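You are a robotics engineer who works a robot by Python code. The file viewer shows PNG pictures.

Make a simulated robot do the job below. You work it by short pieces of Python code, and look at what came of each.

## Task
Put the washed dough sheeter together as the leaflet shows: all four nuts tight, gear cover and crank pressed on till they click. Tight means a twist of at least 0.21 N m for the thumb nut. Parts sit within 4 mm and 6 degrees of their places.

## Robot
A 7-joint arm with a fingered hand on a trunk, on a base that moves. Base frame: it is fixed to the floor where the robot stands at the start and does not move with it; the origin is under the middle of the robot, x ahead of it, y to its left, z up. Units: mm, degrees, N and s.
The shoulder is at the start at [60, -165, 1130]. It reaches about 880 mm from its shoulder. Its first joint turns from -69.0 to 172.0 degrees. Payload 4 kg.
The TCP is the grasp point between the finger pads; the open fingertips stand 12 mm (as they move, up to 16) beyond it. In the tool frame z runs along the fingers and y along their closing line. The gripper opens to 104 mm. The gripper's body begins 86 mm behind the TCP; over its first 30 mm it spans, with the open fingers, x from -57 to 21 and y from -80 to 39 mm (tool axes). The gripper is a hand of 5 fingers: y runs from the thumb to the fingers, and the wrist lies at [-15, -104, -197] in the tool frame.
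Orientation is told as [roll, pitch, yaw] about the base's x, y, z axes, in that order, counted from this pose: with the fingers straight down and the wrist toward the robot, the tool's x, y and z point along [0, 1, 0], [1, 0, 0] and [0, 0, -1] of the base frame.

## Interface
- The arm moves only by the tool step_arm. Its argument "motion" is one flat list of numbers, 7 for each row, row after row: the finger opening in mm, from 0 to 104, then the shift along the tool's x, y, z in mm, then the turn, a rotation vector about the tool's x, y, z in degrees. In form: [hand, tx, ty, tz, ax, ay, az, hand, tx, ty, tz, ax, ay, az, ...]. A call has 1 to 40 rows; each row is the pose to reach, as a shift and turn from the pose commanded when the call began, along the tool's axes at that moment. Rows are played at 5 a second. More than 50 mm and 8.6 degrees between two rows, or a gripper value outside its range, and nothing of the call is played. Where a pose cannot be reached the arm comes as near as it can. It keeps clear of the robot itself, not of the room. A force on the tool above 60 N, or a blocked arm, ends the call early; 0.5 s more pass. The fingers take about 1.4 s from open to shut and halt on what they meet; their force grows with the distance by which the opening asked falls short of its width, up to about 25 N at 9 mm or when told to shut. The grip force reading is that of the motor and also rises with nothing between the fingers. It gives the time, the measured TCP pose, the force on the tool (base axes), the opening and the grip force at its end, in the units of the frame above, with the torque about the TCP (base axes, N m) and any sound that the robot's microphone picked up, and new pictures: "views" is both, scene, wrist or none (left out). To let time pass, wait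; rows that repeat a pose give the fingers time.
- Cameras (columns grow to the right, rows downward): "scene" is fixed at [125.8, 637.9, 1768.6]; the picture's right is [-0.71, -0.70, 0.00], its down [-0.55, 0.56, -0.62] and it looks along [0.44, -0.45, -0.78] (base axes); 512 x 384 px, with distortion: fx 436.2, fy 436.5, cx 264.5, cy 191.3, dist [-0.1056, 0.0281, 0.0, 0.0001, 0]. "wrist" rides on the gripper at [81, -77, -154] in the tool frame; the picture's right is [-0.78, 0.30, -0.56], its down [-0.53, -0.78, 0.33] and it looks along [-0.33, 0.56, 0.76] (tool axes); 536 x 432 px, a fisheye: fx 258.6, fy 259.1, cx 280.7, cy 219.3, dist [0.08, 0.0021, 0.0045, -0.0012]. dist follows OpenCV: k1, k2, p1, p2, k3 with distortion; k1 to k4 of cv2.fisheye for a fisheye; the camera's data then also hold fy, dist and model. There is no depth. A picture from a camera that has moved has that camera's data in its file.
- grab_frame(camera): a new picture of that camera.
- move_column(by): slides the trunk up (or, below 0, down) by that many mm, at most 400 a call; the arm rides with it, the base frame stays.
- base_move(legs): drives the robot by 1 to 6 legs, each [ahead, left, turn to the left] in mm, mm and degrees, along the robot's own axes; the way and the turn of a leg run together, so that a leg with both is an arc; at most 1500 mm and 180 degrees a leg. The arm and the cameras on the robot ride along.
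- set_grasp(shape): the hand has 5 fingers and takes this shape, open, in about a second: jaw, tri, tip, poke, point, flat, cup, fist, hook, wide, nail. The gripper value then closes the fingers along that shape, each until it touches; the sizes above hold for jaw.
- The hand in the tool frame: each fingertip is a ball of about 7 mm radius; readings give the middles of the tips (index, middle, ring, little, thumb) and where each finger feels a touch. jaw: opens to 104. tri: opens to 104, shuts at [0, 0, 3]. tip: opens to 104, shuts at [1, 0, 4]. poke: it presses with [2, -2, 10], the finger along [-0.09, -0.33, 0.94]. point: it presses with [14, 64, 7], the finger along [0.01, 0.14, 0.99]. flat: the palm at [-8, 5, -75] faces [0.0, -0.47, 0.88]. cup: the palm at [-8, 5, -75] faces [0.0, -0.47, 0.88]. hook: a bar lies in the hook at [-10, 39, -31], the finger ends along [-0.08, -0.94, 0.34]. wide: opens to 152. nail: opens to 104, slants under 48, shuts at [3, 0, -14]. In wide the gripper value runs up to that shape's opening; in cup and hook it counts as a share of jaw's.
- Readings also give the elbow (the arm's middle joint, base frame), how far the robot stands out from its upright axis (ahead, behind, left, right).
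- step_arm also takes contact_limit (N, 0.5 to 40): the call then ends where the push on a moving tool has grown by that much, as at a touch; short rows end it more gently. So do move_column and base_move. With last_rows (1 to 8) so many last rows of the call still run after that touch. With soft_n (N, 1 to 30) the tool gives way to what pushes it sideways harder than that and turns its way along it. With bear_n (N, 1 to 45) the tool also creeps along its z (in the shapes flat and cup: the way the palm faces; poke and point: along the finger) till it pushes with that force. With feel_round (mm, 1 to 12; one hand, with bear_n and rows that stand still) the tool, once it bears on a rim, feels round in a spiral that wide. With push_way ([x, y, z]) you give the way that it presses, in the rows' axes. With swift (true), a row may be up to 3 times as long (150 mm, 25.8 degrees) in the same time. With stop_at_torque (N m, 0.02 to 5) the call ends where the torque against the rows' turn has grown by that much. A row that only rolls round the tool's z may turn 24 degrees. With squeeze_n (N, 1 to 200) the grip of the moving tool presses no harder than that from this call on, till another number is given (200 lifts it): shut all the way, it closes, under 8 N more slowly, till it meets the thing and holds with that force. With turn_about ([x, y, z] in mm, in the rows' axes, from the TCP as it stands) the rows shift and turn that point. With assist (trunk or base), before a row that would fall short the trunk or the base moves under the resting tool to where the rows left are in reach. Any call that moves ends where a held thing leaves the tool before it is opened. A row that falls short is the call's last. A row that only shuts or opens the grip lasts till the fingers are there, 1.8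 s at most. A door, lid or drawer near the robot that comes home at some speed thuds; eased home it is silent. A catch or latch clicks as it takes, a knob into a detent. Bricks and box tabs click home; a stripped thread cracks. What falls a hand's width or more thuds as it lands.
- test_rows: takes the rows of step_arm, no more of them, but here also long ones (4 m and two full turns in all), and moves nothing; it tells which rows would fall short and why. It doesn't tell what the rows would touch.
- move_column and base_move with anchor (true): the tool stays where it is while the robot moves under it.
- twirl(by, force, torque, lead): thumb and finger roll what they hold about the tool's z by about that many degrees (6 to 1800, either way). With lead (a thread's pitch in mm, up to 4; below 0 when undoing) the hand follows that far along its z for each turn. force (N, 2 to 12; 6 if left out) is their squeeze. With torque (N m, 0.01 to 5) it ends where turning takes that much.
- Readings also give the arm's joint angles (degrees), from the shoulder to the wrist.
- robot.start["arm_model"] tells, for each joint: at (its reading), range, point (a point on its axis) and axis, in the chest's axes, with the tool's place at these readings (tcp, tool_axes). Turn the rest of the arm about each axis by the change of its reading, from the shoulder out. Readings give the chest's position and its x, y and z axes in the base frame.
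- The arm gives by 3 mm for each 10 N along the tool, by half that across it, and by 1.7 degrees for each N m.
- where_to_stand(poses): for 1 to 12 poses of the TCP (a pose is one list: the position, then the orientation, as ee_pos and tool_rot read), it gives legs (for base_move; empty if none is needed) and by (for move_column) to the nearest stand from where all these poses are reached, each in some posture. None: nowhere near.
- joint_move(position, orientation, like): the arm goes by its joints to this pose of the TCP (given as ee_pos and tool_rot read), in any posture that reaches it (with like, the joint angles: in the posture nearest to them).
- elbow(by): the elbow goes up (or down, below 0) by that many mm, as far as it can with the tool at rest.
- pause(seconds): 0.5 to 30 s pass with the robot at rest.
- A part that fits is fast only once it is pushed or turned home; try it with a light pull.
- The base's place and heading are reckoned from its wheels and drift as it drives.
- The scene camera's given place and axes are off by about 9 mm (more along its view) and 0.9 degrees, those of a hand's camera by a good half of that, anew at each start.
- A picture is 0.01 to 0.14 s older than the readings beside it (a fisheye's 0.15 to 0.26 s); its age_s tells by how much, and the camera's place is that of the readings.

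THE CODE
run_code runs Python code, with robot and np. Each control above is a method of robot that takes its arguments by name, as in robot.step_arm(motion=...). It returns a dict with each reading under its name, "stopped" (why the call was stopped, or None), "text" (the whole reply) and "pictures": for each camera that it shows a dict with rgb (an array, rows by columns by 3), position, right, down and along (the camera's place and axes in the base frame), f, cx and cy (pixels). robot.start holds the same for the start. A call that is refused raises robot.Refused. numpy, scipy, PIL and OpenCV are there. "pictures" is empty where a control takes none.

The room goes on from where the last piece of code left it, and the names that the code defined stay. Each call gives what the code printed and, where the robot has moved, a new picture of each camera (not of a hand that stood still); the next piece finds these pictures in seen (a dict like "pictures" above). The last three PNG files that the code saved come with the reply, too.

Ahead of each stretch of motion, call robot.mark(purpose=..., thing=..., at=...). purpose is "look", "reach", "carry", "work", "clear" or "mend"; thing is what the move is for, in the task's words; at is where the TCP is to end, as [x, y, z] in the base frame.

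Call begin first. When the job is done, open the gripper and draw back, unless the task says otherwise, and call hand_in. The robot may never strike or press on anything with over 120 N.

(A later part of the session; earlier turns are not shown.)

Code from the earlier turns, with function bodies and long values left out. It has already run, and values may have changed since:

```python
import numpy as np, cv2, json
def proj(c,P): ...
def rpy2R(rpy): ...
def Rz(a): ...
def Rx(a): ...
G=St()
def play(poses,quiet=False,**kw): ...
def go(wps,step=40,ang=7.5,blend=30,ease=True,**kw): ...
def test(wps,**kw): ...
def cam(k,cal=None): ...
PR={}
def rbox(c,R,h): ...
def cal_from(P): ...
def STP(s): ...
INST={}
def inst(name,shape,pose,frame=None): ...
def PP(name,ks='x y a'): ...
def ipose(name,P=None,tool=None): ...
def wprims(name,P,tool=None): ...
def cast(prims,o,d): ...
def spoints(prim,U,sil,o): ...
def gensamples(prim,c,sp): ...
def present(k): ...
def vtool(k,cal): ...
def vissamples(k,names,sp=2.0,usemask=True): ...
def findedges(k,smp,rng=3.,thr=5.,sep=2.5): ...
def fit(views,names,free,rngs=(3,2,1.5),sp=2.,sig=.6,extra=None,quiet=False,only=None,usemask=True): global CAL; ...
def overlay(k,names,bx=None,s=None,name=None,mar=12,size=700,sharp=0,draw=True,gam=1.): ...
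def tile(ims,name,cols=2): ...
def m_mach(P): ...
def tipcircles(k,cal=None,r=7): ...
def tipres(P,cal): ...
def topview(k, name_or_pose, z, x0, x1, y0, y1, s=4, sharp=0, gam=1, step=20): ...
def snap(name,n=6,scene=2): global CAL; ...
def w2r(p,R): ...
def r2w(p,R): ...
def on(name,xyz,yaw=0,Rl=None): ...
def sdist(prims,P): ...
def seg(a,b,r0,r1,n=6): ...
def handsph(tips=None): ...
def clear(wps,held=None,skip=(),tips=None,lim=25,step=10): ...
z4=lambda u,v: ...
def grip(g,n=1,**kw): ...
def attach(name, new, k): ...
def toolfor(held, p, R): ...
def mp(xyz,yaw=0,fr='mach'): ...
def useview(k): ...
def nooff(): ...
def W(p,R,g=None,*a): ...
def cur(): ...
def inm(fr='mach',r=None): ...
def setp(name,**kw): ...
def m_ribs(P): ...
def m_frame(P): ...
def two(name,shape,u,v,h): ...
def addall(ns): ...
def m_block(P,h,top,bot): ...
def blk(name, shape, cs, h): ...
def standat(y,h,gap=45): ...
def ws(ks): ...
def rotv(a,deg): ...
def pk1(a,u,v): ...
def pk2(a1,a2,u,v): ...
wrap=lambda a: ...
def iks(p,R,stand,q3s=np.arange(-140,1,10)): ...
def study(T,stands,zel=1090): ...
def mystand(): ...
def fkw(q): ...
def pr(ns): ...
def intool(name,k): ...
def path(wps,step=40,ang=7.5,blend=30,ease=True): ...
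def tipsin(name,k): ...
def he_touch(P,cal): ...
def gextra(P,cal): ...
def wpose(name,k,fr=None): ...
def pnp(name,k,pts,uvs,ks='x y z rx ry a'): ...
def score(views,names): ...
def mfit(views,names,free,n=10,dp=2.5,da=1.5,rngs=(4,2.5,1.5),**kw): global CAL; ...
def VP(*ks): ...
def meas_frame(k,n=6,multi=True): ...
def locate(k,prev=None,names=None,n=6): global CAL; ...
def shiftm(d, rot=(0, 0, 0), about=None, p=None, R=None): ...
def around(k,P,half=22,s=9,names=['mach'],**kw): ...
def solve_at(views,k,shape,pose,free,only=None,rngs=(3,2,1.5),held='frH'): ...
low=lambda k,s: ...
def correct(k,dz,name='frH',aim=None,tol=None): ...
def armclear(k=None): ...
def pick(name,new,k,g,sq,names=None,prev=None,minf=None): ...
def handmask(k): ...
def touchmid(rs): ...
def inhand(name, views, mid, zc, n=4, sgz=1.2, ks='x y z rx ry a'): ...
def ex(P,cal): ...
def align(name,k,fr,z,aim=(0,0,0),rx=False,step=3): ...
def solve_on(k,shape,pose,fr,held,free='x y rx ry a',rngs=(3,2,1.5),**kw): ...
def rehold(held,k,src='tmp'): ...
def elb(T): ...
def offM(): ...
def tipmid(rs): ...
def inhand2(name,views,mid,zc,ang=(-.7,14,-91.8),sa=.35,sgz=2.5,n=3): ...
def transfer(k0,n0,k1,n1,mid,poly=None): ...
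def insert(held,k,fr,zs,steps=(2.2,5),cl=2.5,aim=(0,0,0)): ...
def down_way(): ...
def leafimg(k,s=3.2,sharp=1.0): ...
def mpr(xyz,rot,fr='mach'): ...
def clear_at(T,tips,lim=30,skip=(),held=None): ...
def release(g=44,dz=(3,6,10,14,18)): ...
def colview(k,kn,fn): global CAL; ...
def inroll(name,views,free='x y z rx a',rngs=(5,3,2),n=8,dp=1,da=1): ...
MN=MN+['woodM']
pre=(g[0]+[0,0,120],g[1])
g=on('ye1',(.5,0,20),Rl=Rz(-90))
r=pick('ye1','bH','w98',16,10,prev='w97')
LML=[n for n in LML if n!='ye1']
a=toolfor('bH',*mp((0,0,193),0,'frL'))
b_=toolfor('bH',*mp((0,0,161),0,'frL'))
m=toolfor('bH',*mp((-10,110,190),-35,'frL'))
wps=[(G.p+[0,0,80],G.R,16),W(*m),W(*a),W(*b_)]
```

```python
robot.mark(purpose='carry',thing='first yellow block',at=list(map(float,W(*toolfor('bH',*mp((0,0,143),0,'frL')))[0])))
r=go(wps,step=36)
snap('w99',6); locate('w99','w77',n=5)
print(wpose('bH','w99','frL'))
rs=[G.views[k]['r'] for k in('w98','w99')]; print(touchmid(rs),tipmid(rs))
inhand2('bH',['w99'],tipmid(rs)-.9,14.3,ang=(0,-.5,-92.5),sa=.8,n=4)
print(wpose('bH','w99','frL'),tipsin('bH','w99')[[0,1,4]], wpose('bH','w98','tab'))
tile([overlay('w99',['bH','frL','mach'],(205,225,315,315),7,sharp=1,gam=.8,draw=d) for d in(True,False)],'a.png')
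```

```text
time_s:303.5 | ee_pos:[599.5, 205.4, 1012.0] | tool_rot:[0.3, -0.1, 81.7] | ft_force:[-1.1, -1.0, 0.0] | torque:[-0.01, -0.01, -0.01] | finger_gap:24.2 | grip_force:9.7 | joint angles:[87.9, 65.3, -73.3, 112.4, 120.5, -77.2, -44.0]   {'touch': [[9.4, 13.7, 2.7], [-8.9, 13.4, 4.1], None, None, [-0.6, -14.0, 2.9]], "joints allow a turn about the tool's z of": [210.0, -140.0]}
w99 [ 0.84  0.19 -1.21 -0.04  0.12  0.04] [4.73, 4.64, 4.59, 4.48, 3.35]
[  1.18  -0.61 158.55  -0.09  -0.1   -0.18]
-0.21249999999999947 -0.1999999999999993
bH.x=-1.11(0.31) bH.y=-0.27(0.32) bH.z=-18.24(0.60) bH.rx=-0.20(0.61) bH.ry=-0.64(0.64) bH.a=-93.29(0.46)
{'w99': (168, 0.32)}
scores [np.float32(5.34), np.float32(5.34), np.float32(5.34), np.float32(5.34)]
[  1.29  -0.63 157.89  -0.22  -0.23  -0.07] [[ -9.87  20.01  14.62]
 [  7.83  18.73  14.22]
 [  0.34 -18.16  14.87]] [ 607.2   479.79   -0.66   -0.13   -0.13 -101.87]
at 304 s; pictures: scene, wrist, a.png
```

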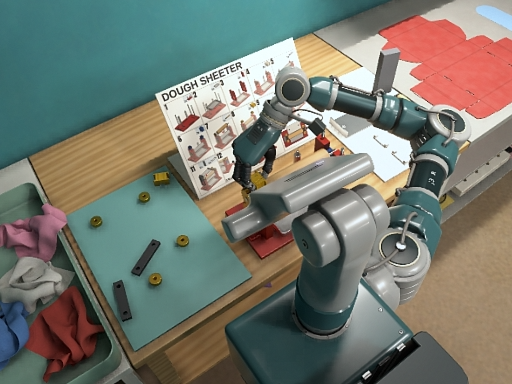

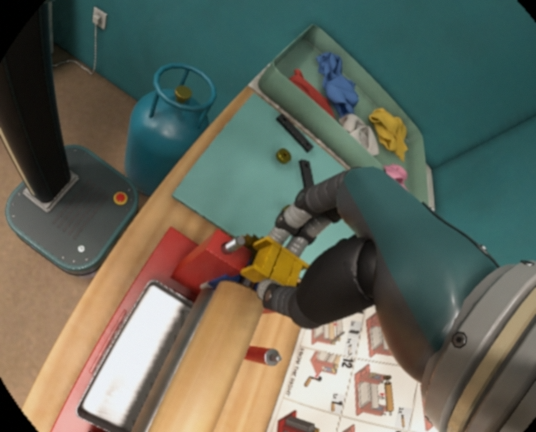

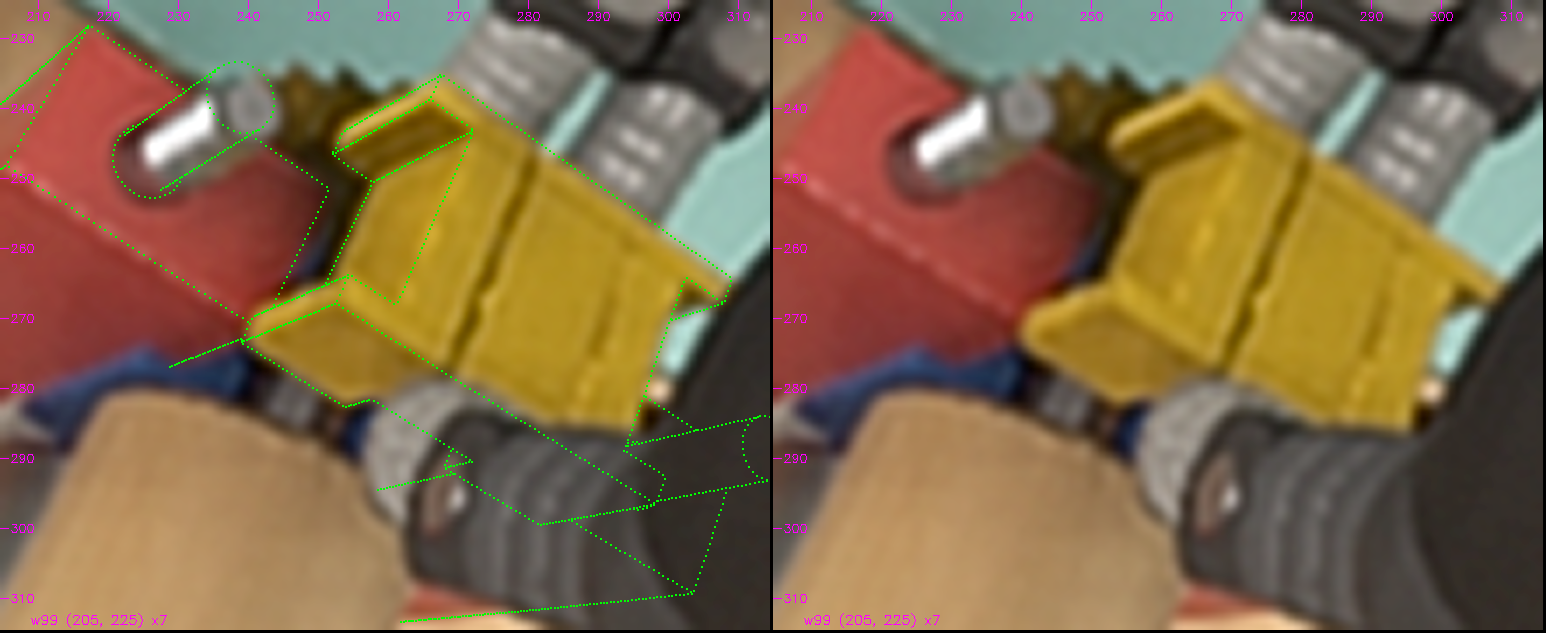

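```python
r=insert('bH','w99','frL',(154.5,142.5),cl=3.5,aim=(.3,0,0),steps=(2,5))
snap('w100',4); locate('w100','w99',n=3); print(wpose('bH','w100','frL'))
tile([overlay('w100',['bH','frL','mach'],(205,225,315,315),7,sharp=1,gam=.8,draw=d) for d in(True,False)],'a.png')
```

```text
offset [ 0.72  0.2  -1.45] [-0.11 -0.08 -0.18]
time_s:305.4 | ee_pos:[598.3, 205.7, 997.1] | tool_rot:[0.7, -0.5, 81.7] | ft_force:[1.2, -1.1, 0.3] | torque:[-0.02, 0.01, 0.0] | finger_gap:23.8 | grip_force:9.7 | joint angles:[85.9, 65.7, -73.8, 112.9, 119.7, -75.6, -44.9]   {'touch': [[8.4, 13.8, 3.7], [-8.5, 12.9, 4.1], None, None, [-0.3, -14.2, 3.2]], "joints allow a turn about the tool's z of": [190.0, -140.0]}
[ -0.75  -0.12 163.15   0.7   -0.5   93.13]
w100 [ 0.6   0.51  0.68 -0.1   0.1   0.04] [4.66, 4.65, 3.55]
[ -0.08   0.38 144.87   0.12   0.18  -0.14]
at 305 s; pictures: scene, wrist, a.png
```

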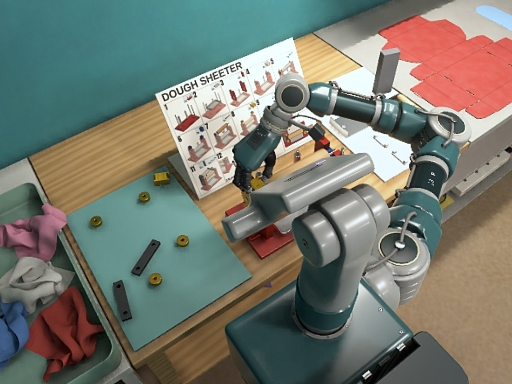

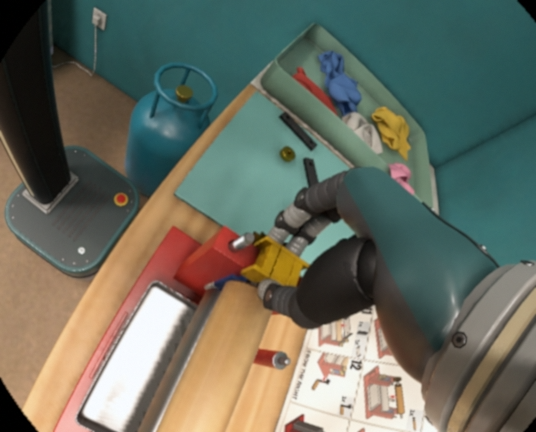

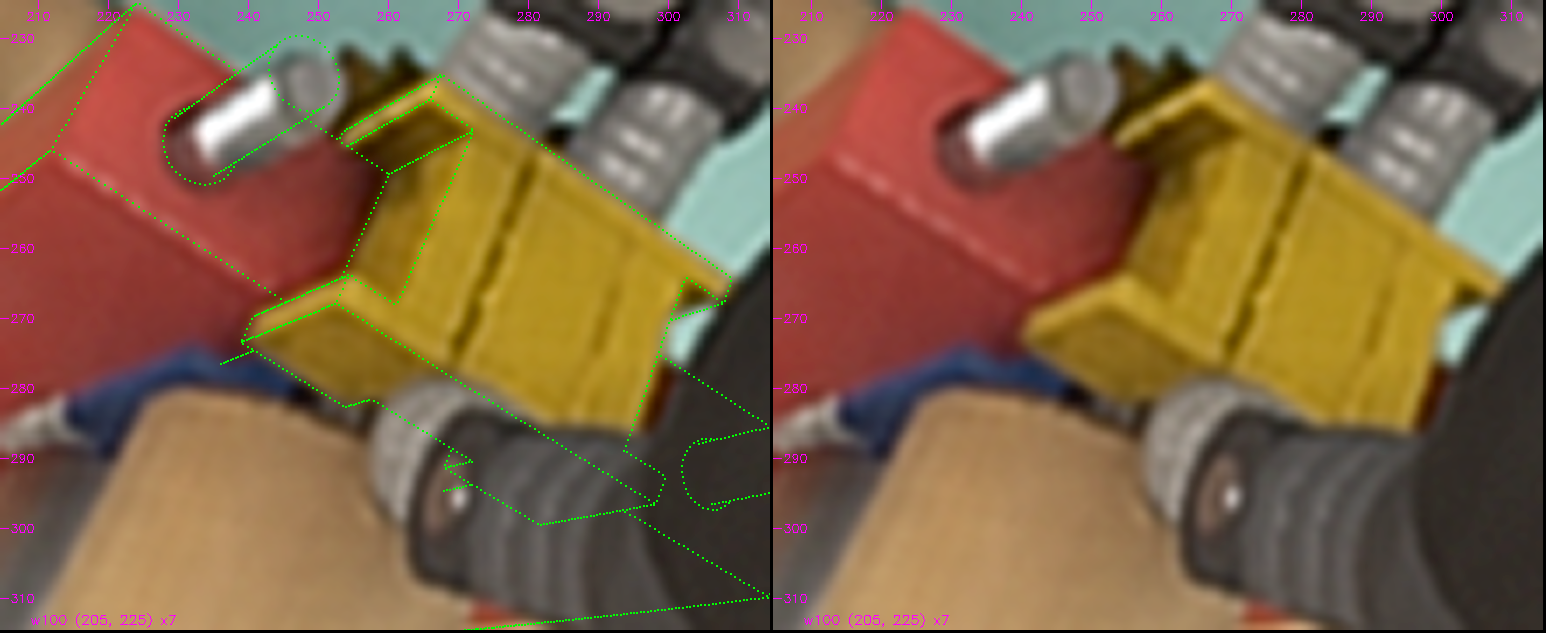

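```python
p,R=G.p.copy(),G.R.copy()
r=play([(p+[0,0,-2.5],R,16)],contact_limit=3)
robot.mark(purpose='clear',thing='first yellow block',at=list(map(float,G.p+[0,0,60])))
r=release(42,(0,0,4,9,15,20))
G.scene=[n for n in G.scene if n!='bH']; inst('yeL','yellow',[0,0,128.4,0,0,0],'frL'); G.scene.append('yeL')
snap('w101',4); locate('w101','w100',n=2); fit(['w101'],['yeL'],PP('yeL','x y z'))
tile([overlay('w101',['yeL','frL','mach'],(195,225,305,315),7,sharp=1,gam=.8,draw=d) for d in(True,False)],'a.png')
```

```text
time_s:305.9 | ee_pos:[599.4, 206.3, 994.8] | tool_rot:[0.6, -0.6, 81.7] | ft_force:[0.1, -0.5, 4.1] | torque:[-0.06, 0.01, -0.03] | finger_gap:24.0 | grip_force:10.1 | joint angles:[85.7, 65.8, -73.8, 112.9, 119.6, -75.4, -45.1]   {'touch': [[8.8, 14.3, 4.2], [-7.9, 13.5, 5.0], None, None, [-0.5, -14.6, 4.6]], "joints allow a turn about the tool's z of": [190.0, -140.0]}
time_s:308.3 | ee_pos:[598.6, 205.2, 1015.0] | tool_rot:[0.7, -0.6, 81.7] | ft_force:[0.2, -0.1, 1.1] | torque:[0.0, -0.02, -0.01] | finger_gap:43.4 | grip_force:0.0 | joint angles:[87.4, 65.2, -72.3, 112.2, 120.9, -77.6, -43.7]   {"joints allow a turn about the tool's z of": [210.0, -140.0]}
w101 [ 0.93  0.55 -3.49 -0.14  0.08 -0.  ] [4.75, 4.52]
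yeL.x=0.72(0.67) yeL.y=-0.22(0.77) yeL.z=128.76(1.66)
{'w101': (110, 0.18)}
at 308 s; pictures: scene, wrist, a.png
```

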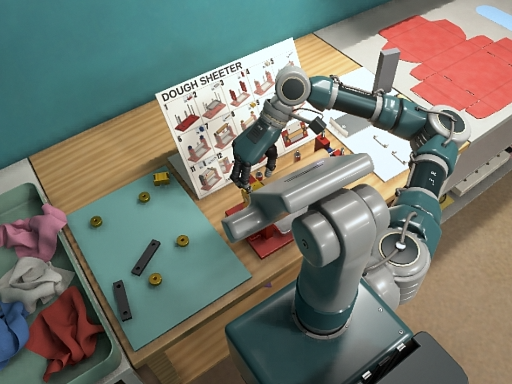

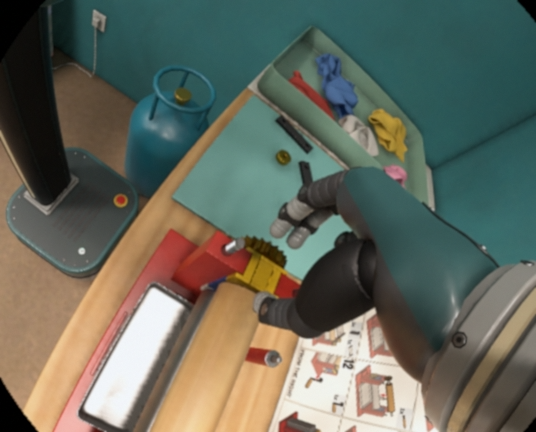

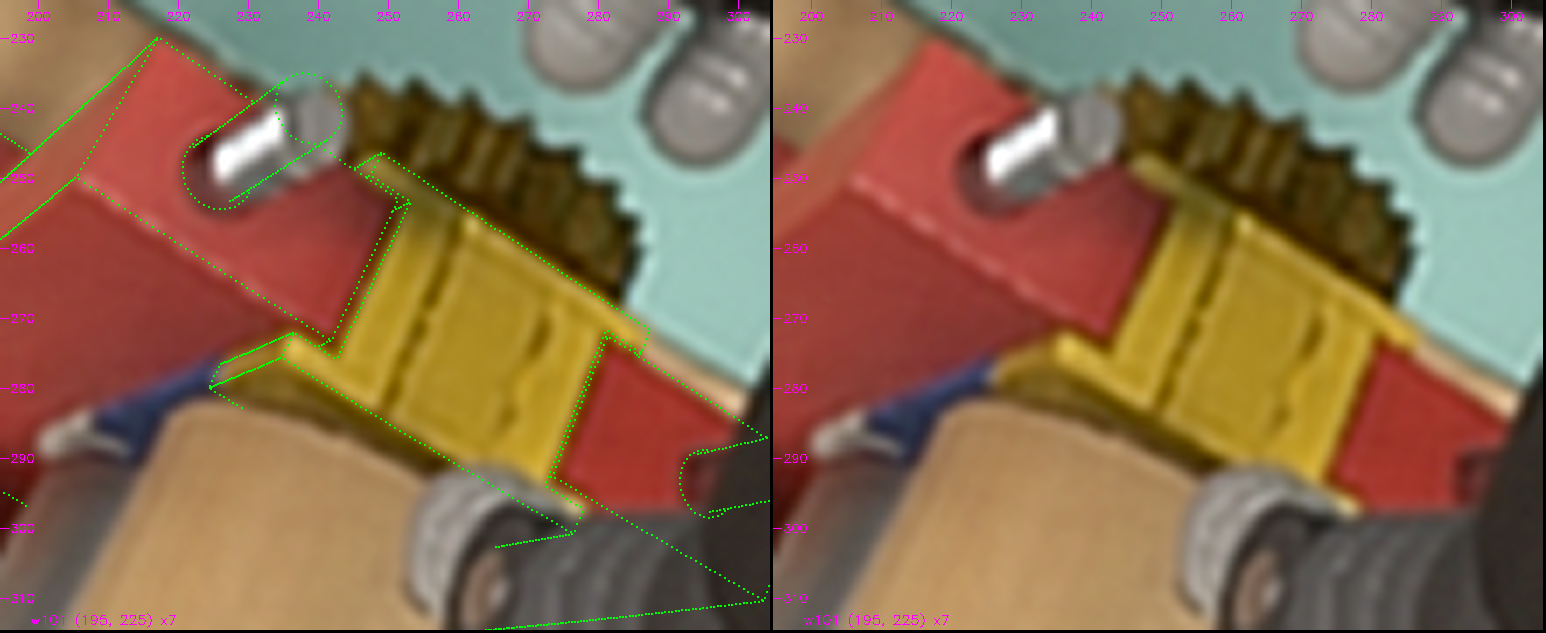

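```python
MN=MN+['yeL']; setp('yeL',x=0,y=0,z=128.8)
def around2(k,P,half,s,names,**kw):
    q=proj(cam(k),np.array(P,float))[0]; H,Wd=cam(k)['rgb'].shape[:2]
    x0=int(np.clip(q[0]-half,0,Wd-2*half)); y0=int(np.clip(q[1]-half,0,H-2*half))
    return overlay(k,names,(x0,y0,x0+2*half,y0+2*half),s,**kw)
P=[900,260,835]
tile([around2(k,P,55,6,['ye2','leaf','gmat','nutD'],gam=.7,sharp=.8) for k in('w97','w81','S:w99','w82')],'a.png')
p,R=ipose('leaf'); print([np.round(p+R@[0,PR['lw'],z]) for z in(0,100,200,301)])
```

```text
[array([779., 253., 826.]), array([828., 244., 913.]), array([ 876.,  235., 1000.]), array([ 925.,  226., 1088.])]
at 308 s; pictures: a.png
```

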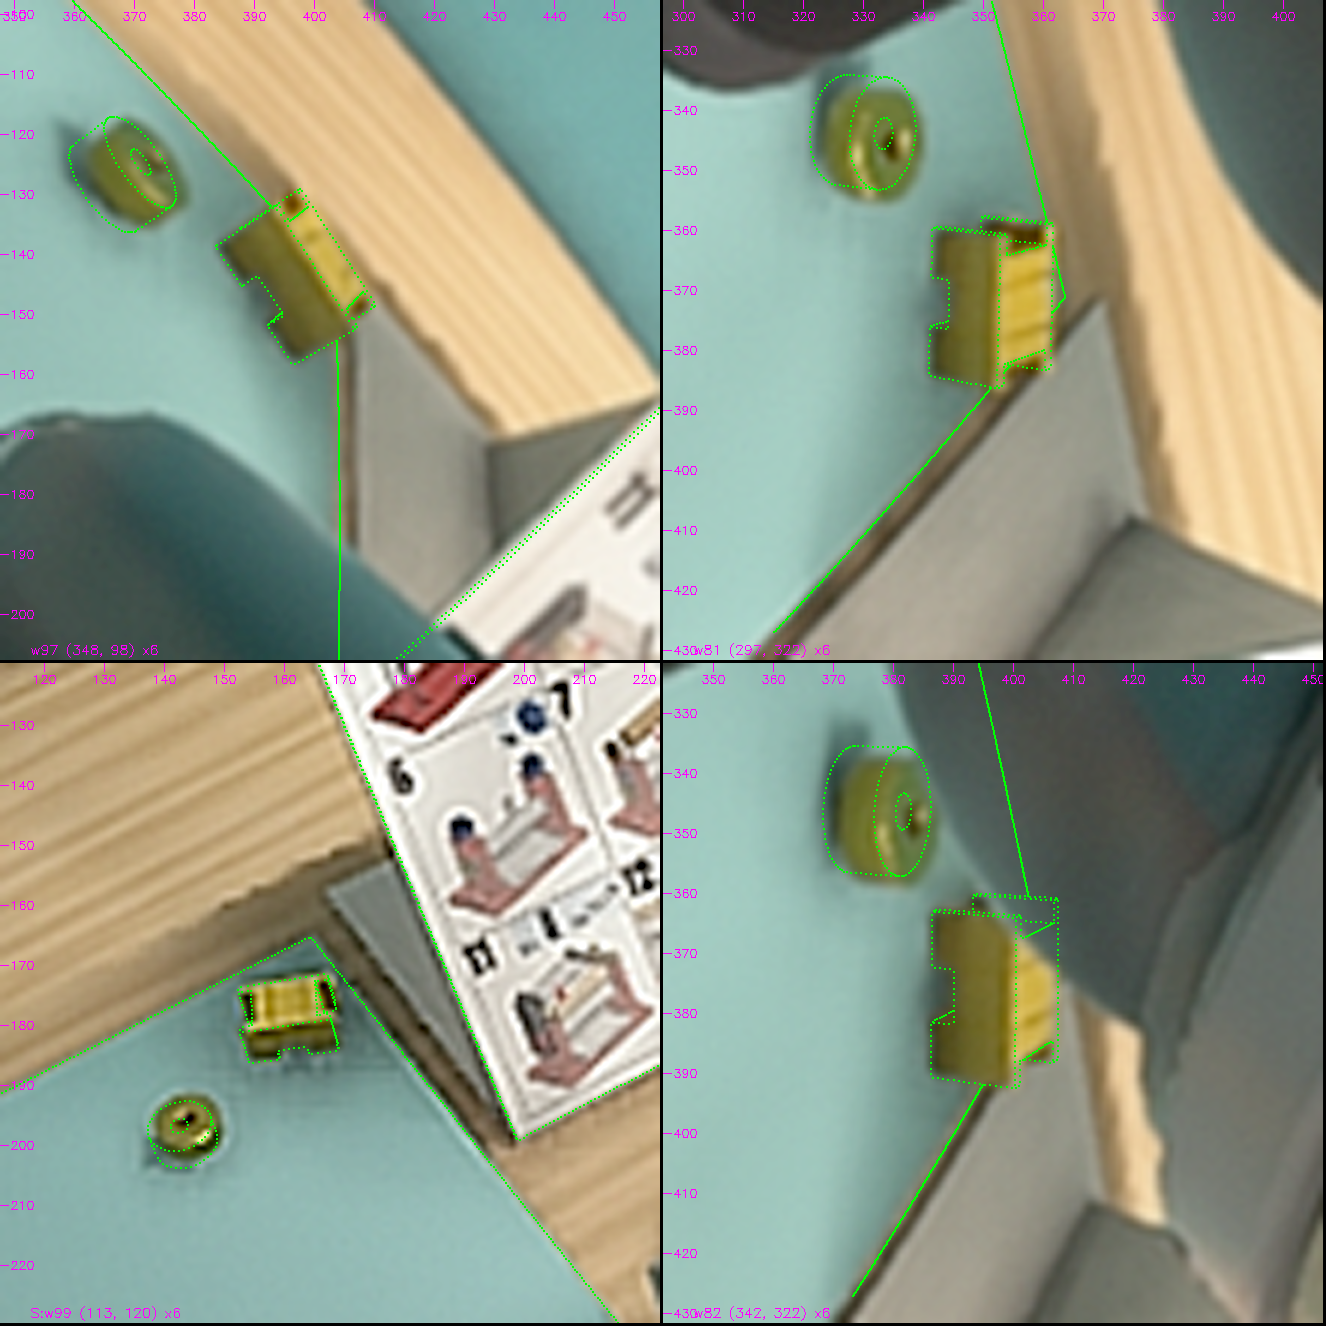

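```python
nooff(); T40=G.views['w97']['r']['fingertips']
PR['ye2.a']=((PR['ye2.a']+90)%180)-90
fit(['w97','w81','w82','w74','w70','w91','w95'],['ye2'],PP('ye2'),rngs=(2,1.5))
for t in(0,-10,-20,-25,-30):
    T=on('ye2',(0,0,19),Rl=Rz(-90)@Rx(t)); print(t,np.round(T[0]+T[1]@[-15,-104,-197]),end=' '); clear_at(T,T40,lim=50)
    c=[x for x in iks(*T,mystand()) if x[0][5]<0 and x[0][4]>-20 and x[2][2]>1080]
    print('    ',[(np.round(x[0]).astype(int).tolist(),round(x[1]),np.round(x[2]).astype(int).tolist()) for x in c[-3:]])
```

```text
ye2.x=902.56(0.26) ye2.y=285.67(0.22) ye2.a=54.33(0.87)
{'w97': (66, 0.25), 'w81': (78, 0.3), 'w82': (60, 0.42), 'w74': (105, 0.28), 'w70': (76, 0.39), 'w91': (79, 0.42), 'w95': (6, 0.35)}
0 [ 809.  334. 1044.] clearance {'leaf/fing': (17.7, '1/6'), 'leaf/palm': (-3.1, '1/6'), 'gmat/fing': (7.9, '6/6'), 'gmat/thumb': (9.2, '6/6'), 'nutD/thumb': (36.5, '6/6'), 'ye2/fing': (6.0, '6/6'), 'ye2/thumb': (6.8, '6/6')}
     [([97, 8, -120, 64, 70, -64, 93], 27, [567, 158, 1160]), ([92, 10, -110, 64, 62, -69, 90], 33, [565, 146, 1133]), ([86, 12, -100, 64, 54, -74, 87], 35, [562, 139, 1106])]
-10 [ 829.  362. 1044.] clearance {'leaf/fing': (28.5, '1/6'), 'leaf/palm': (14.7, '1/6'), 'gmat/fing': (6.9, '6/6'), 'gmat/thumb': (9.4, '6/6'), 'nutD/thumb': (35.8, '6/6'), 'ye2/fing': (6.0, '6/6'), 'ye2/thumb': (6.8, '6/6')}
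     [([95, 2, -120, 54, 72, -71, 83], 25, [576, 196, 1149]), ([90, 4, -110, 54, 63, -76, 81], 27, [575, 185, 1126]), ([86, 5, -100, 54, 54, -80, 79], 28, [572, 179, 1103])]
-20 [ 849.  390. 1037.] clearance {'leaf/fing': (41.9, '1/6'), 'leaf/palm': (31.5, '1/6'), 'gmat/fing': (5.6, '6/6'), 'gmat/thumb': (9.6, '6/6'), 'nutD/thumb': (34.2, '6/6'), 'ye2/fing': (6.0, '6/6'), 'ye2/thumb': (6.8, '6/6')}
     [([91, -6, -120, 41, 72, -78, 73], 17, [580, 240, 1129]), ([88, -4, -110, 41, 62, -82, 71], 19, [580, 233, 1112]), ([84, -3, -100, 41, 52, -85, 69], 20, [578, 228, 1094])]
-25 [ 859.  403. 1032.] clearance {'leaf/fing': (48.0, '1/6'), 'leaf/palm': (40.4, '1/6'), 'gmat/fing': (5.0, '6/6'), 'gmat/thumb': (9.7, '6/6'), 'nutD/thumb': (33.0, '6/6'), 'ye2/fing': (6.0, '6/6'), 'ye2/thumb': (6.8, '6/6')}
     [([89, -11, -120, 32, 71, -81, 66], 12, [579, 268, 1114]), ([86, -9, -110, 32, 61, -84, 65], 14, [579, 262, 1101]), ([83, -9, -100, 32, 51, -86, 63], 14, [578, 259, 1088])]
-30 [ 868.  416. 1025.] clearance {'leaf/palm': (49.6, '1/6'), 'gmat/fing': (4.5, '6/6'), 'gmat/thumb': (9.9, '6/6'), 'nutD/thumb': (31.8, '6/6'), 'ye2/fing': (6.0, '5/6'), 'ye2/thumb': (6.8, '6/6')}
     [([86, -19, -130, 17, 79, -81, 58], 4, [572, 313, 1094]), ([84, -18, -120, 17, 69, -83, 57], 5, [572, 310, 1089]), ([83, -17, -110, 17, 59, -84, 57], 6, [572, 308, 1085])]
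at 308 s; pictures: none, as the robot has not moved
```

```python
nooff()
YT=Rz(-90)@Rx(-15)
g=on('ye2',(0,0,19),Rl=YT); pre=(g[0]-75*g[1][:,2],g[1])
wps=[(G.p+[0,0,28],G.R,42),W(np.array([720,345,1030.]),rpy2R([-8,0,25]),42),W(np.array([860,345,960.]),g[1],42),W(*pre,42)]
test(wps+[W(*g,42)]); clear(wps+[W(*g,42)],lim=35)
```

```text
every row is in reach
fingertips at the last pose, as now bent (base frame): [[928.0, 276.0, 843.0], [919.0, 263.0, 847.0], [889.0, 283.0, 909.0], [882.0, 277.0, 918.0], [877.0, 303.0, 847.0]]
clearance {'mach/fing': (28.9, '1/58'), 'mach/thumb': (26.2, '7/58'), 'leaf/palm': (34.7, '58/58'), 'gmat/fing': (5.9, '58/58'), 'gmat/thumb': (9.7, '58/58'), 'nutD/thumb': (33.8, '58/58'), 'ye2/fing': (7.1, '58/58'), 'ye2/thumb': (7.7, '58/58'), 'frL/fing': (32.8, '1/58'), 'woodM/fing': (28.5, '1/58'), 'woodM/thumb': (31.2, '1/58'), 'yeL/fing': (31.1, '1/58'), 'yeL/thumb': (32.3, '1/58')}
at 308 s; pictures: scene, wrist
```

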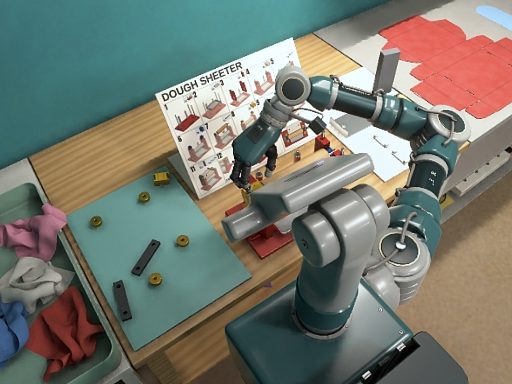

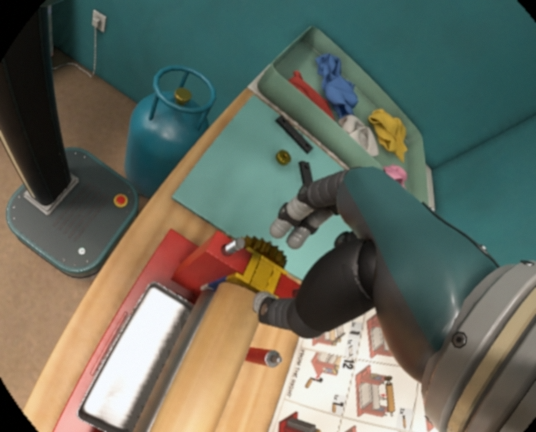

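```python
robot.mark(purpose='reach',thing='second yellow block',at=list(map(float,W(*g)[0])))
r=go(wps,step=38); print(r['elbow'],armclear())
LM2=LML+['nutC','nutD']
snap('w102',6); locate('w102',None,LML,n=8)
fit(['w102'],['ye2'],PP('ye2'),rngs=(3,2,1.5))
im=overlay('w102',['ye2','nutC','nutD','gmat','leaf'],(60,60,480,420),2.4,name='a.png')
```

```text
time_s:312.8 | ee_pos:[913.6, 303.9, 920.6] | tool_rot:[-14.8, 0.0, -36.1] | ft_force:[0.5, 0.6, -0.8] | torque:[-0.01, 0.03, 0.03] | finger_gap:43.4 | grip_force:0.0 | joint angles:[92.8, -1.8, -99.9, 44.6, 59.5, -86.4, 69.8]   {"joints allow a turn about the tool's z of": [20.0, -90.0]}
[576.3, 224.2, 1143.3] {}
w102 [-3.89 -1.68  1.65  0.13  0.07 -0.03] [5.35, 5.12, 5.06, 3.98, 3.96, 3.8, 3.31, 3.29]
ye2.x=902.00(0.20) ye2.y=285.70(0.30) ye2.a=55.19(0.66)
{'w102': (156, 0.29)}
at 313 s; pictures: scene, wrist, a.png
```

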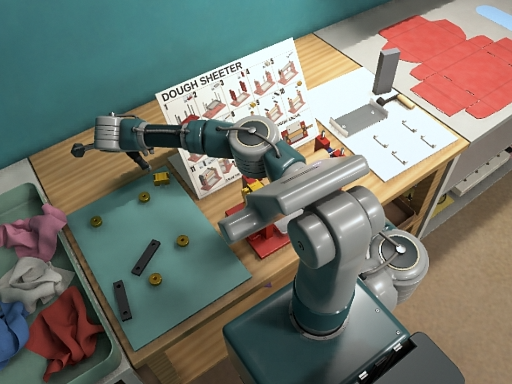

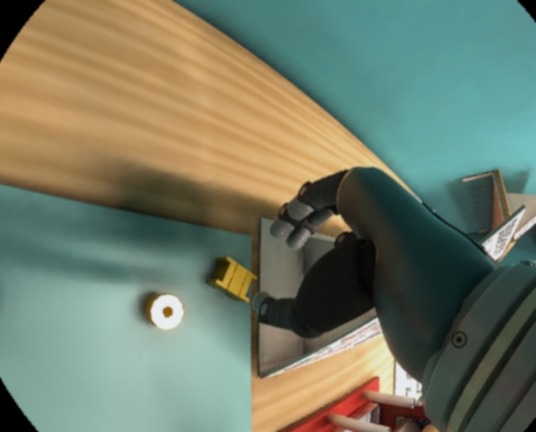

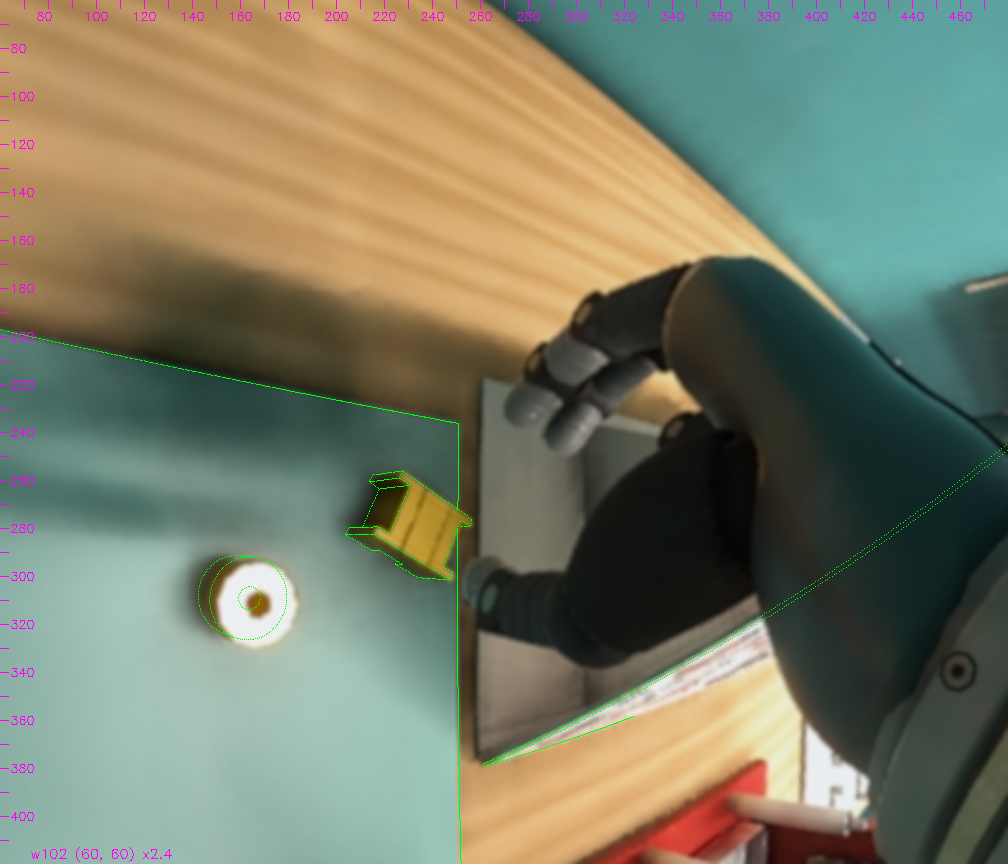

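```python
useview('w102')
g=on('ye2',(.9,0,19.5),Rl=YT)
r=go([W(g[0]+[0,0,28],g[1],42),W(*g,42)],step=12,contact_limit=4)
print(r['elbow'],armclear())
snap('w103',4); locate('w103','w102',LML,n=6); print(tipsin('ye2','w103')[[0,1,4]])
im=overlay('w103',['ye2','gmat'],(200,190,340,340),5,name='a.png',gam=.7)
```

```text
offset [-1.81 -1.34  2.21] [ 0.33 -0.03 -0.29]
time_s:316.3 | ee_pos:[902.6, 288.3, 845.8] | tool_rot:[-15.1, -0.3, -34.7] | ft_force:[0.3, 0.6, 0.8] | torque:[-0.01, -0.02, 0.03] | finger_gap:43.4 | grip_force:0.1 | joint angles:[86.4, 1.4, -101.6, 49.3, 54.5, -82.2, 74.3]   {"joints allow a turn about the tool's z of": [20.0, -90.0]}
[574.3, 209.1, 1102.4] {'mach': 30, 'frL': 55, 'woodM': 60, 'yeL': 56}
w103 [-1.84 -1.44  1.9   0.39  0.14 -0.19] [4.51, 4.51, 4.5, 4.47, 3.23, 3.23]
[[  8.65 -29.86  13.36]
 [ -8.04 -29.68  17.9 ]
 [  1.14  27.83  17.66]]
at 316 s; pictures: scene, wrist, a.png
```

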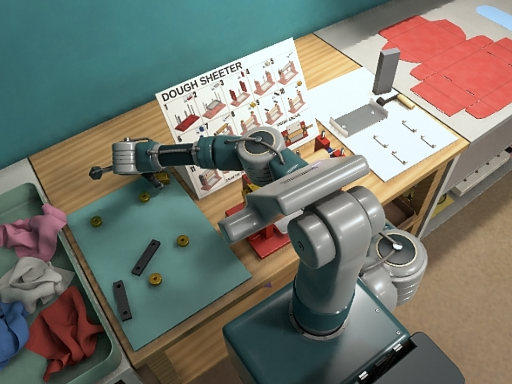

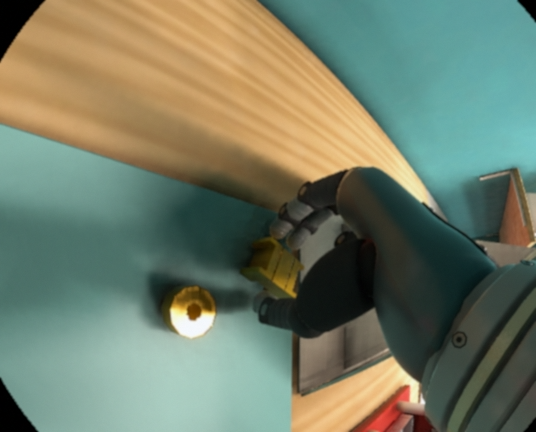

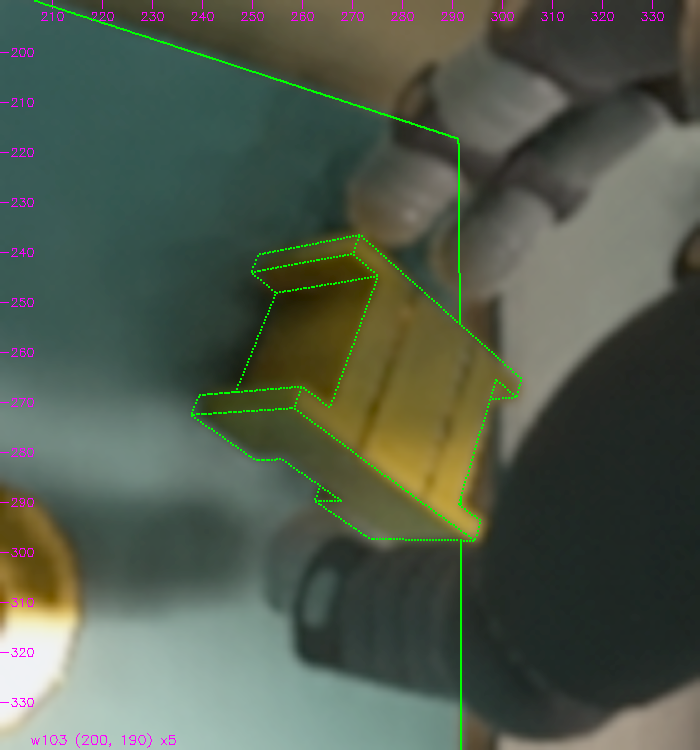

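```python
def pick(name,new,k,g,sq,names=None,prev=None,d=(0,0,0)):
    q=(G.p+np.array(d,float),G.R.copy(),g)
    r=play([q]*3,squeeze_n=sq)
    if r['grip_force']<.75*sq: r=grip(g,3)
    print(r['fingertips'])
    snap(k,4); locate(k,prev,[n for n in (names or LML) if n!=name],n=2)
    inst(name+'g',INST[name][0],[PR[name+'.'+a] for a in'x y z rx ry a'.split()],INST[name][1]); G.views[k]['inst']=[n if n!=name else name+'g' for n in G.scene]
    fit([k],[name+'g'],PP(name+'g'),rngs=(4,3,2)); print(tipsin(name+'g',k)[[0,1,4]])
    attach(name+'g',new,k); G.scene=[n for n in G.scene if n!=name]; print([round(PR[a],2) for a in PP(new,'x y z rx ry a')])
    G.views[k]['inst']=list(G.scene)
    return r
PR['ye2.a']-=180
r=pick('ye2','bH','w104',16,10,prev='w103',d=(0,0,-1))
LML=[n for n in LML if n!='ye2']
assert r['grip_force']>7
G.off=(np.array([-2.2,0.,0.]),np.eye(3))
setp('bH',x=-1.5,a=-91)
a=toolfor('bH',*mp((0,0,193),0,'frR')); b_=toolfor('bH',*mp((0,0,161),0,'frR'))
wps=[(G.p-60*G.R[:,2],G.R,16),W(np.array([840,345,975.]),G.R),W(np.array([680,290,1050.]),rpy2R([-15,0,25])),W(*a),W(*b_)]
clear(wps,held='bH',lim=30); test(wps)
im=overlay('w104',['bH'],(200,190,340,340),5,name='a.png',gam=.7)
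```

```text
time_s:317.4 | ee_pos:[903.2, 290.3, 846.0] | tool_rot:[-15.1, -0.3, -34.7] | ft_force:[-0.4, -0.4, -0.9] | torque:[-0.02, 0.0, 0.01] | finger_gap:25.1 | grip_force:10.2 | joint angles:[86.3, 1.3, -101.6, 49.0, 54.5, -82.0, 74.2]   {'mean force': [0.05, -0.21, 0.29], 'touch': [[9.3, 11.9, 3.7], [-8.5, 11.9, 3.8], None, None, [0.6, -14.5, 3.2]], "joints allow a turn about the tool's z of": [20.0, -90.0]}
[[9.6, 17.3, 4.4], [-9.6, 17.2, 4.0], [-24.6, -7.1, -58.1], [-35.8, -8.2, -64.0], [0.4, -20.9, 3.5]]
w104 [-2.23 -3.15  0.45  0.3   0.14 -0.18] [4.97, 4.43]
ye2g.x=900.82(0.22) ye2g.y=285.24(0.29) ye2g.a=-124.99(0.90)
{'w104': (148, 0.46)}
[[ -9.79  19.89  10.99]
 [  8.66  19.84  16.34]
 [ -1.03 -18.29  14.25]]
[-2.61, 3.04, -17.54, -0.02, 14.97, -90.16]
clearance {'mach/fing': (20.9, '73/73'), 'mach/thumb': (27.3, '46/73'), 'mach/held': (12.5, '72/73'), 'gmat/fing': (12.2, '1/73'), 'gmat/thumb': (14.9, '1/73'), 'gmat/held': (8.0, '1/73'), 'frR/fing': (17.0, '73/73'), 'frR/thumb': (22.0, '73/73'), 'frR/held': (9.6, '73/73'), 'woodM/fing': (14.9, '73/73'), 'woodM/held': (11.8, '73/73')}
every row is in reach
fingertips at the last pose, as now bent (base frame): [[552.0, 8.0, 1006.0], [569.0, 5.0, 1011.0], [564.0, -18.0, 1075.0], [573.0, -21.0, 1084.0], [554.0, -31.0, 1010.0]]
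at 317 s; pictures: scene, wrist, a.png
```

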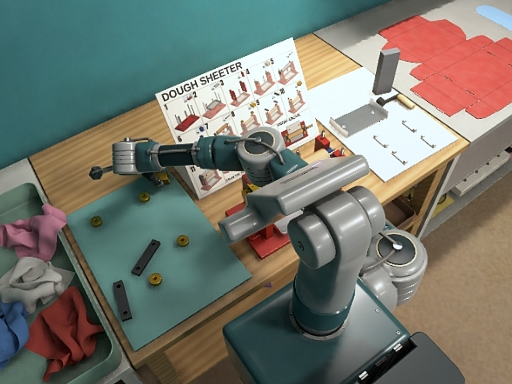

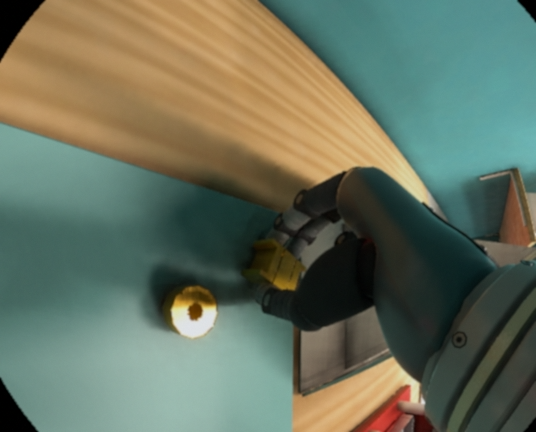

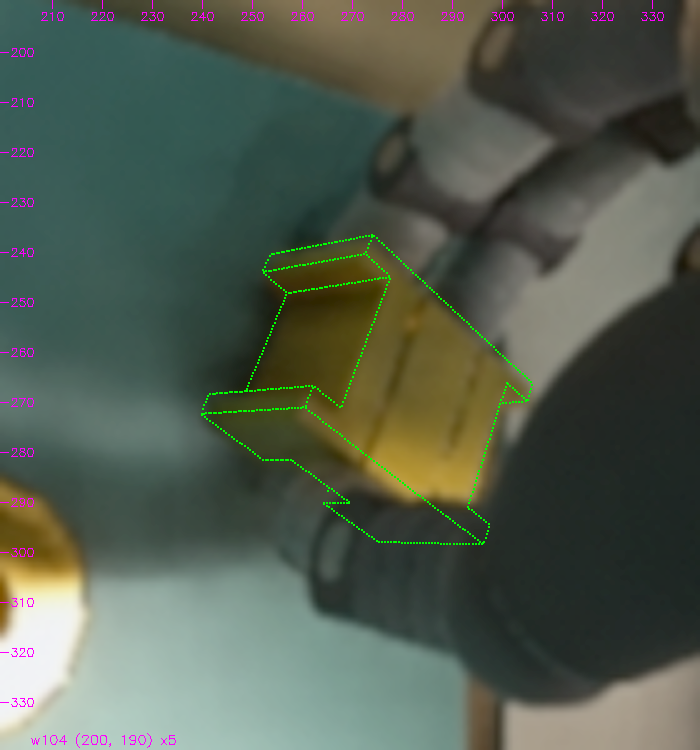

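```python
robot.mark(purpose='carry',thing='second yellow block',at=list(map(float,W(*toolfor('bH',*mp((0,0,144),0,'frR')))[0])))
r=go(wps,step=38)
snap('w105',6); locate('w105','w84',n=5)
setp('bH',x=-2.6,a=-90.2); print(wpose('bH','w105','frR'))
rs=[G.views[k]['r'] for k in('w104','w105')]; print(touchmid(rs),tipmid(rs))
inhand2('bH',['w105'],tipmid(rs)-.9,14,ang=(0,15,-90.2),sa=.8,n=4)
print(wpose('bH','w105','frR'),tipsin('bH','w105')[[0,1,4]], wpose('bH','w104','tab'))
tile([overlay('w105',['bH','frR','mach'],(205,225,315,315),7,sharp=1,gam=.8,draw=d) for d in(True,False)],'a.png')
```

```text
time_s:322.8 | ee_pos:[556.0, -10.3, 1012.9] | tool_rot:[-14.9, 0.1, 79.7] | ft_force:[0.2, -0.3, -0.2] | torque:[-0.04, -0.01, 0.0] | finger_gap:23.9 | grip_force:9.3 | joint angles:[91.8, 90.9, -78.3, 101.1, 126.3, -82.7, -82.6]   {'touch': [[9.0, 11.9, 4.3], [-9.9, 11.9, 3.5], None, None, [0.3, -15.8, 3.1]], "joints allow a turn about the tool's z of": [170.0, -110.0]}
w105 [-0.95 -0.01 -0.11 -0.11  0.07 -0.19] [4.87, 4.86, 4.63, 4.3, 4.29]
[  0.09  -1.23 160.25  -0.19   0.13   0.49]
-1.625 -1.8249999999999993
bH.x=-2.56(0.31) bH.y=3.31(0.33) bH.z=-16.26(0.56) bH.rx=-0.03(0.56) bH.ry=15.51(0.57) bH.a=-91.10(0.50)
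{'w105': (164, 0.31)}
scores [np.float32(4.9), np.float32(4.9), np.float32(4.89), np.float32(4.89)]
[ -0.5   -1.2  161.42   0.03   0.67  -0.38] [[ -9.6   19.73   9.65]
 [  8.79  20.    15.17]
 [ -0.27 -18.28  13.15]] [ 901.2   285.7     1.17    0.24    0.55 -125.89]
at 323 s; pictures: scene, wrist, a.png
```

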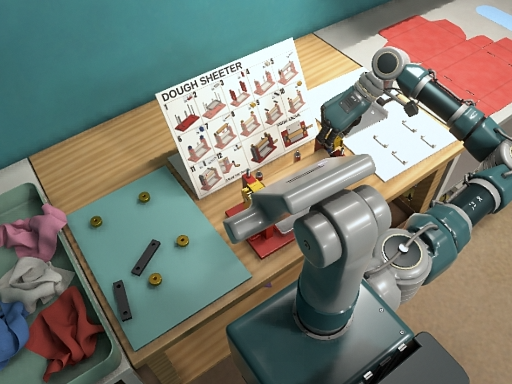

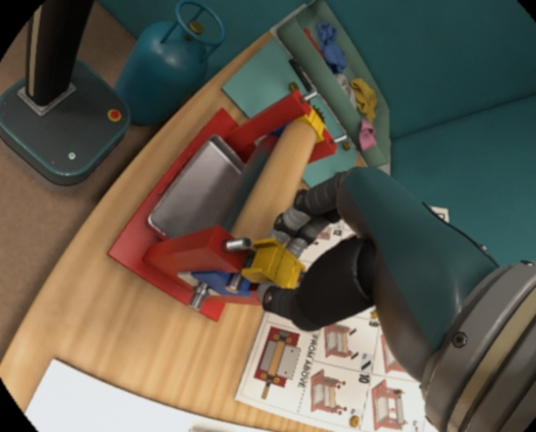

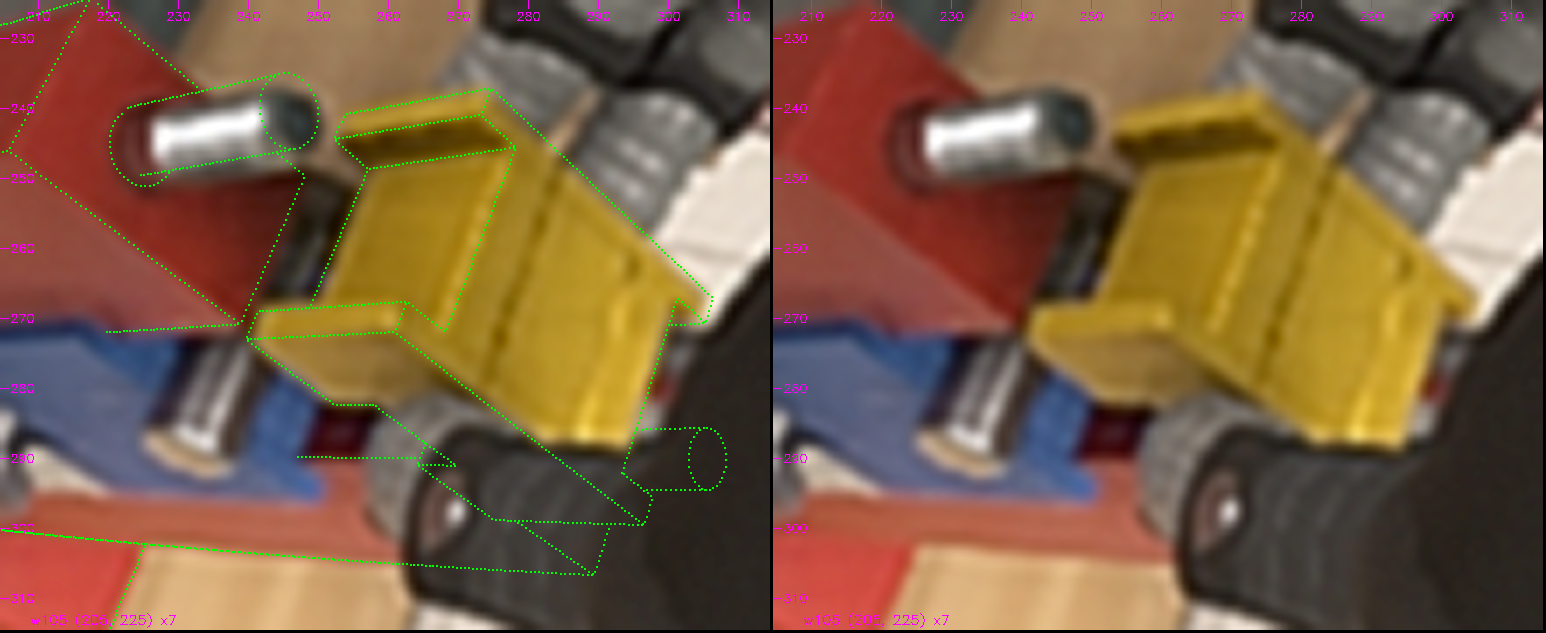

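```python
r=insert('bH','w105','frR',(155.5,144),cl=3,aim=(0,0,0),steps=(2,5))
snap('w106',4); locate('w106','w105',n=3); print(wpose('bH','w106','frR'))
tile([overlay('w106',['bH','frR','mach'],(205,225,315,315),7,sharp=1,gam=.8,draw=d) for d in(True,False)],'a.png')
```

```text
offset [-2.11 -0.15 -0.75] [ 0.04  0.12 -0.28]
time_s:324.9 | ee_pos:[557.1, -9.2, 995.7] | tool_rot:[-15.9, 0.1, 80.2] | ft_force:[0.0, -0.8, -1.0] | torque:[-0.02, 0.03, -0.02] | finger_gap:23.0 | grip_force:10.1 | joint angles:[90.1, 91.8, -79.5, 102.2, 126.1, -79.7, -85.2]   {'touch': [[7.6, 12.3, 4.1], [-8.7, 12.9, 4.2], None, None, [-1.5, -14.5, 3.1]], "joints allow a turn about the tool's z of": [210.0, -120.0]}
[  0.8    2.15 161.75 -15.9    0.1   91.37]
w106 [-1.11  0.05  2.33 -0.21  0.01 -0.22] [4.87, 4.79, 3.37]
[  0.87   0.18 147.12  -0.07  -0.42   0.11]
at 325 s; pictures: scene, wrist, a.png
```

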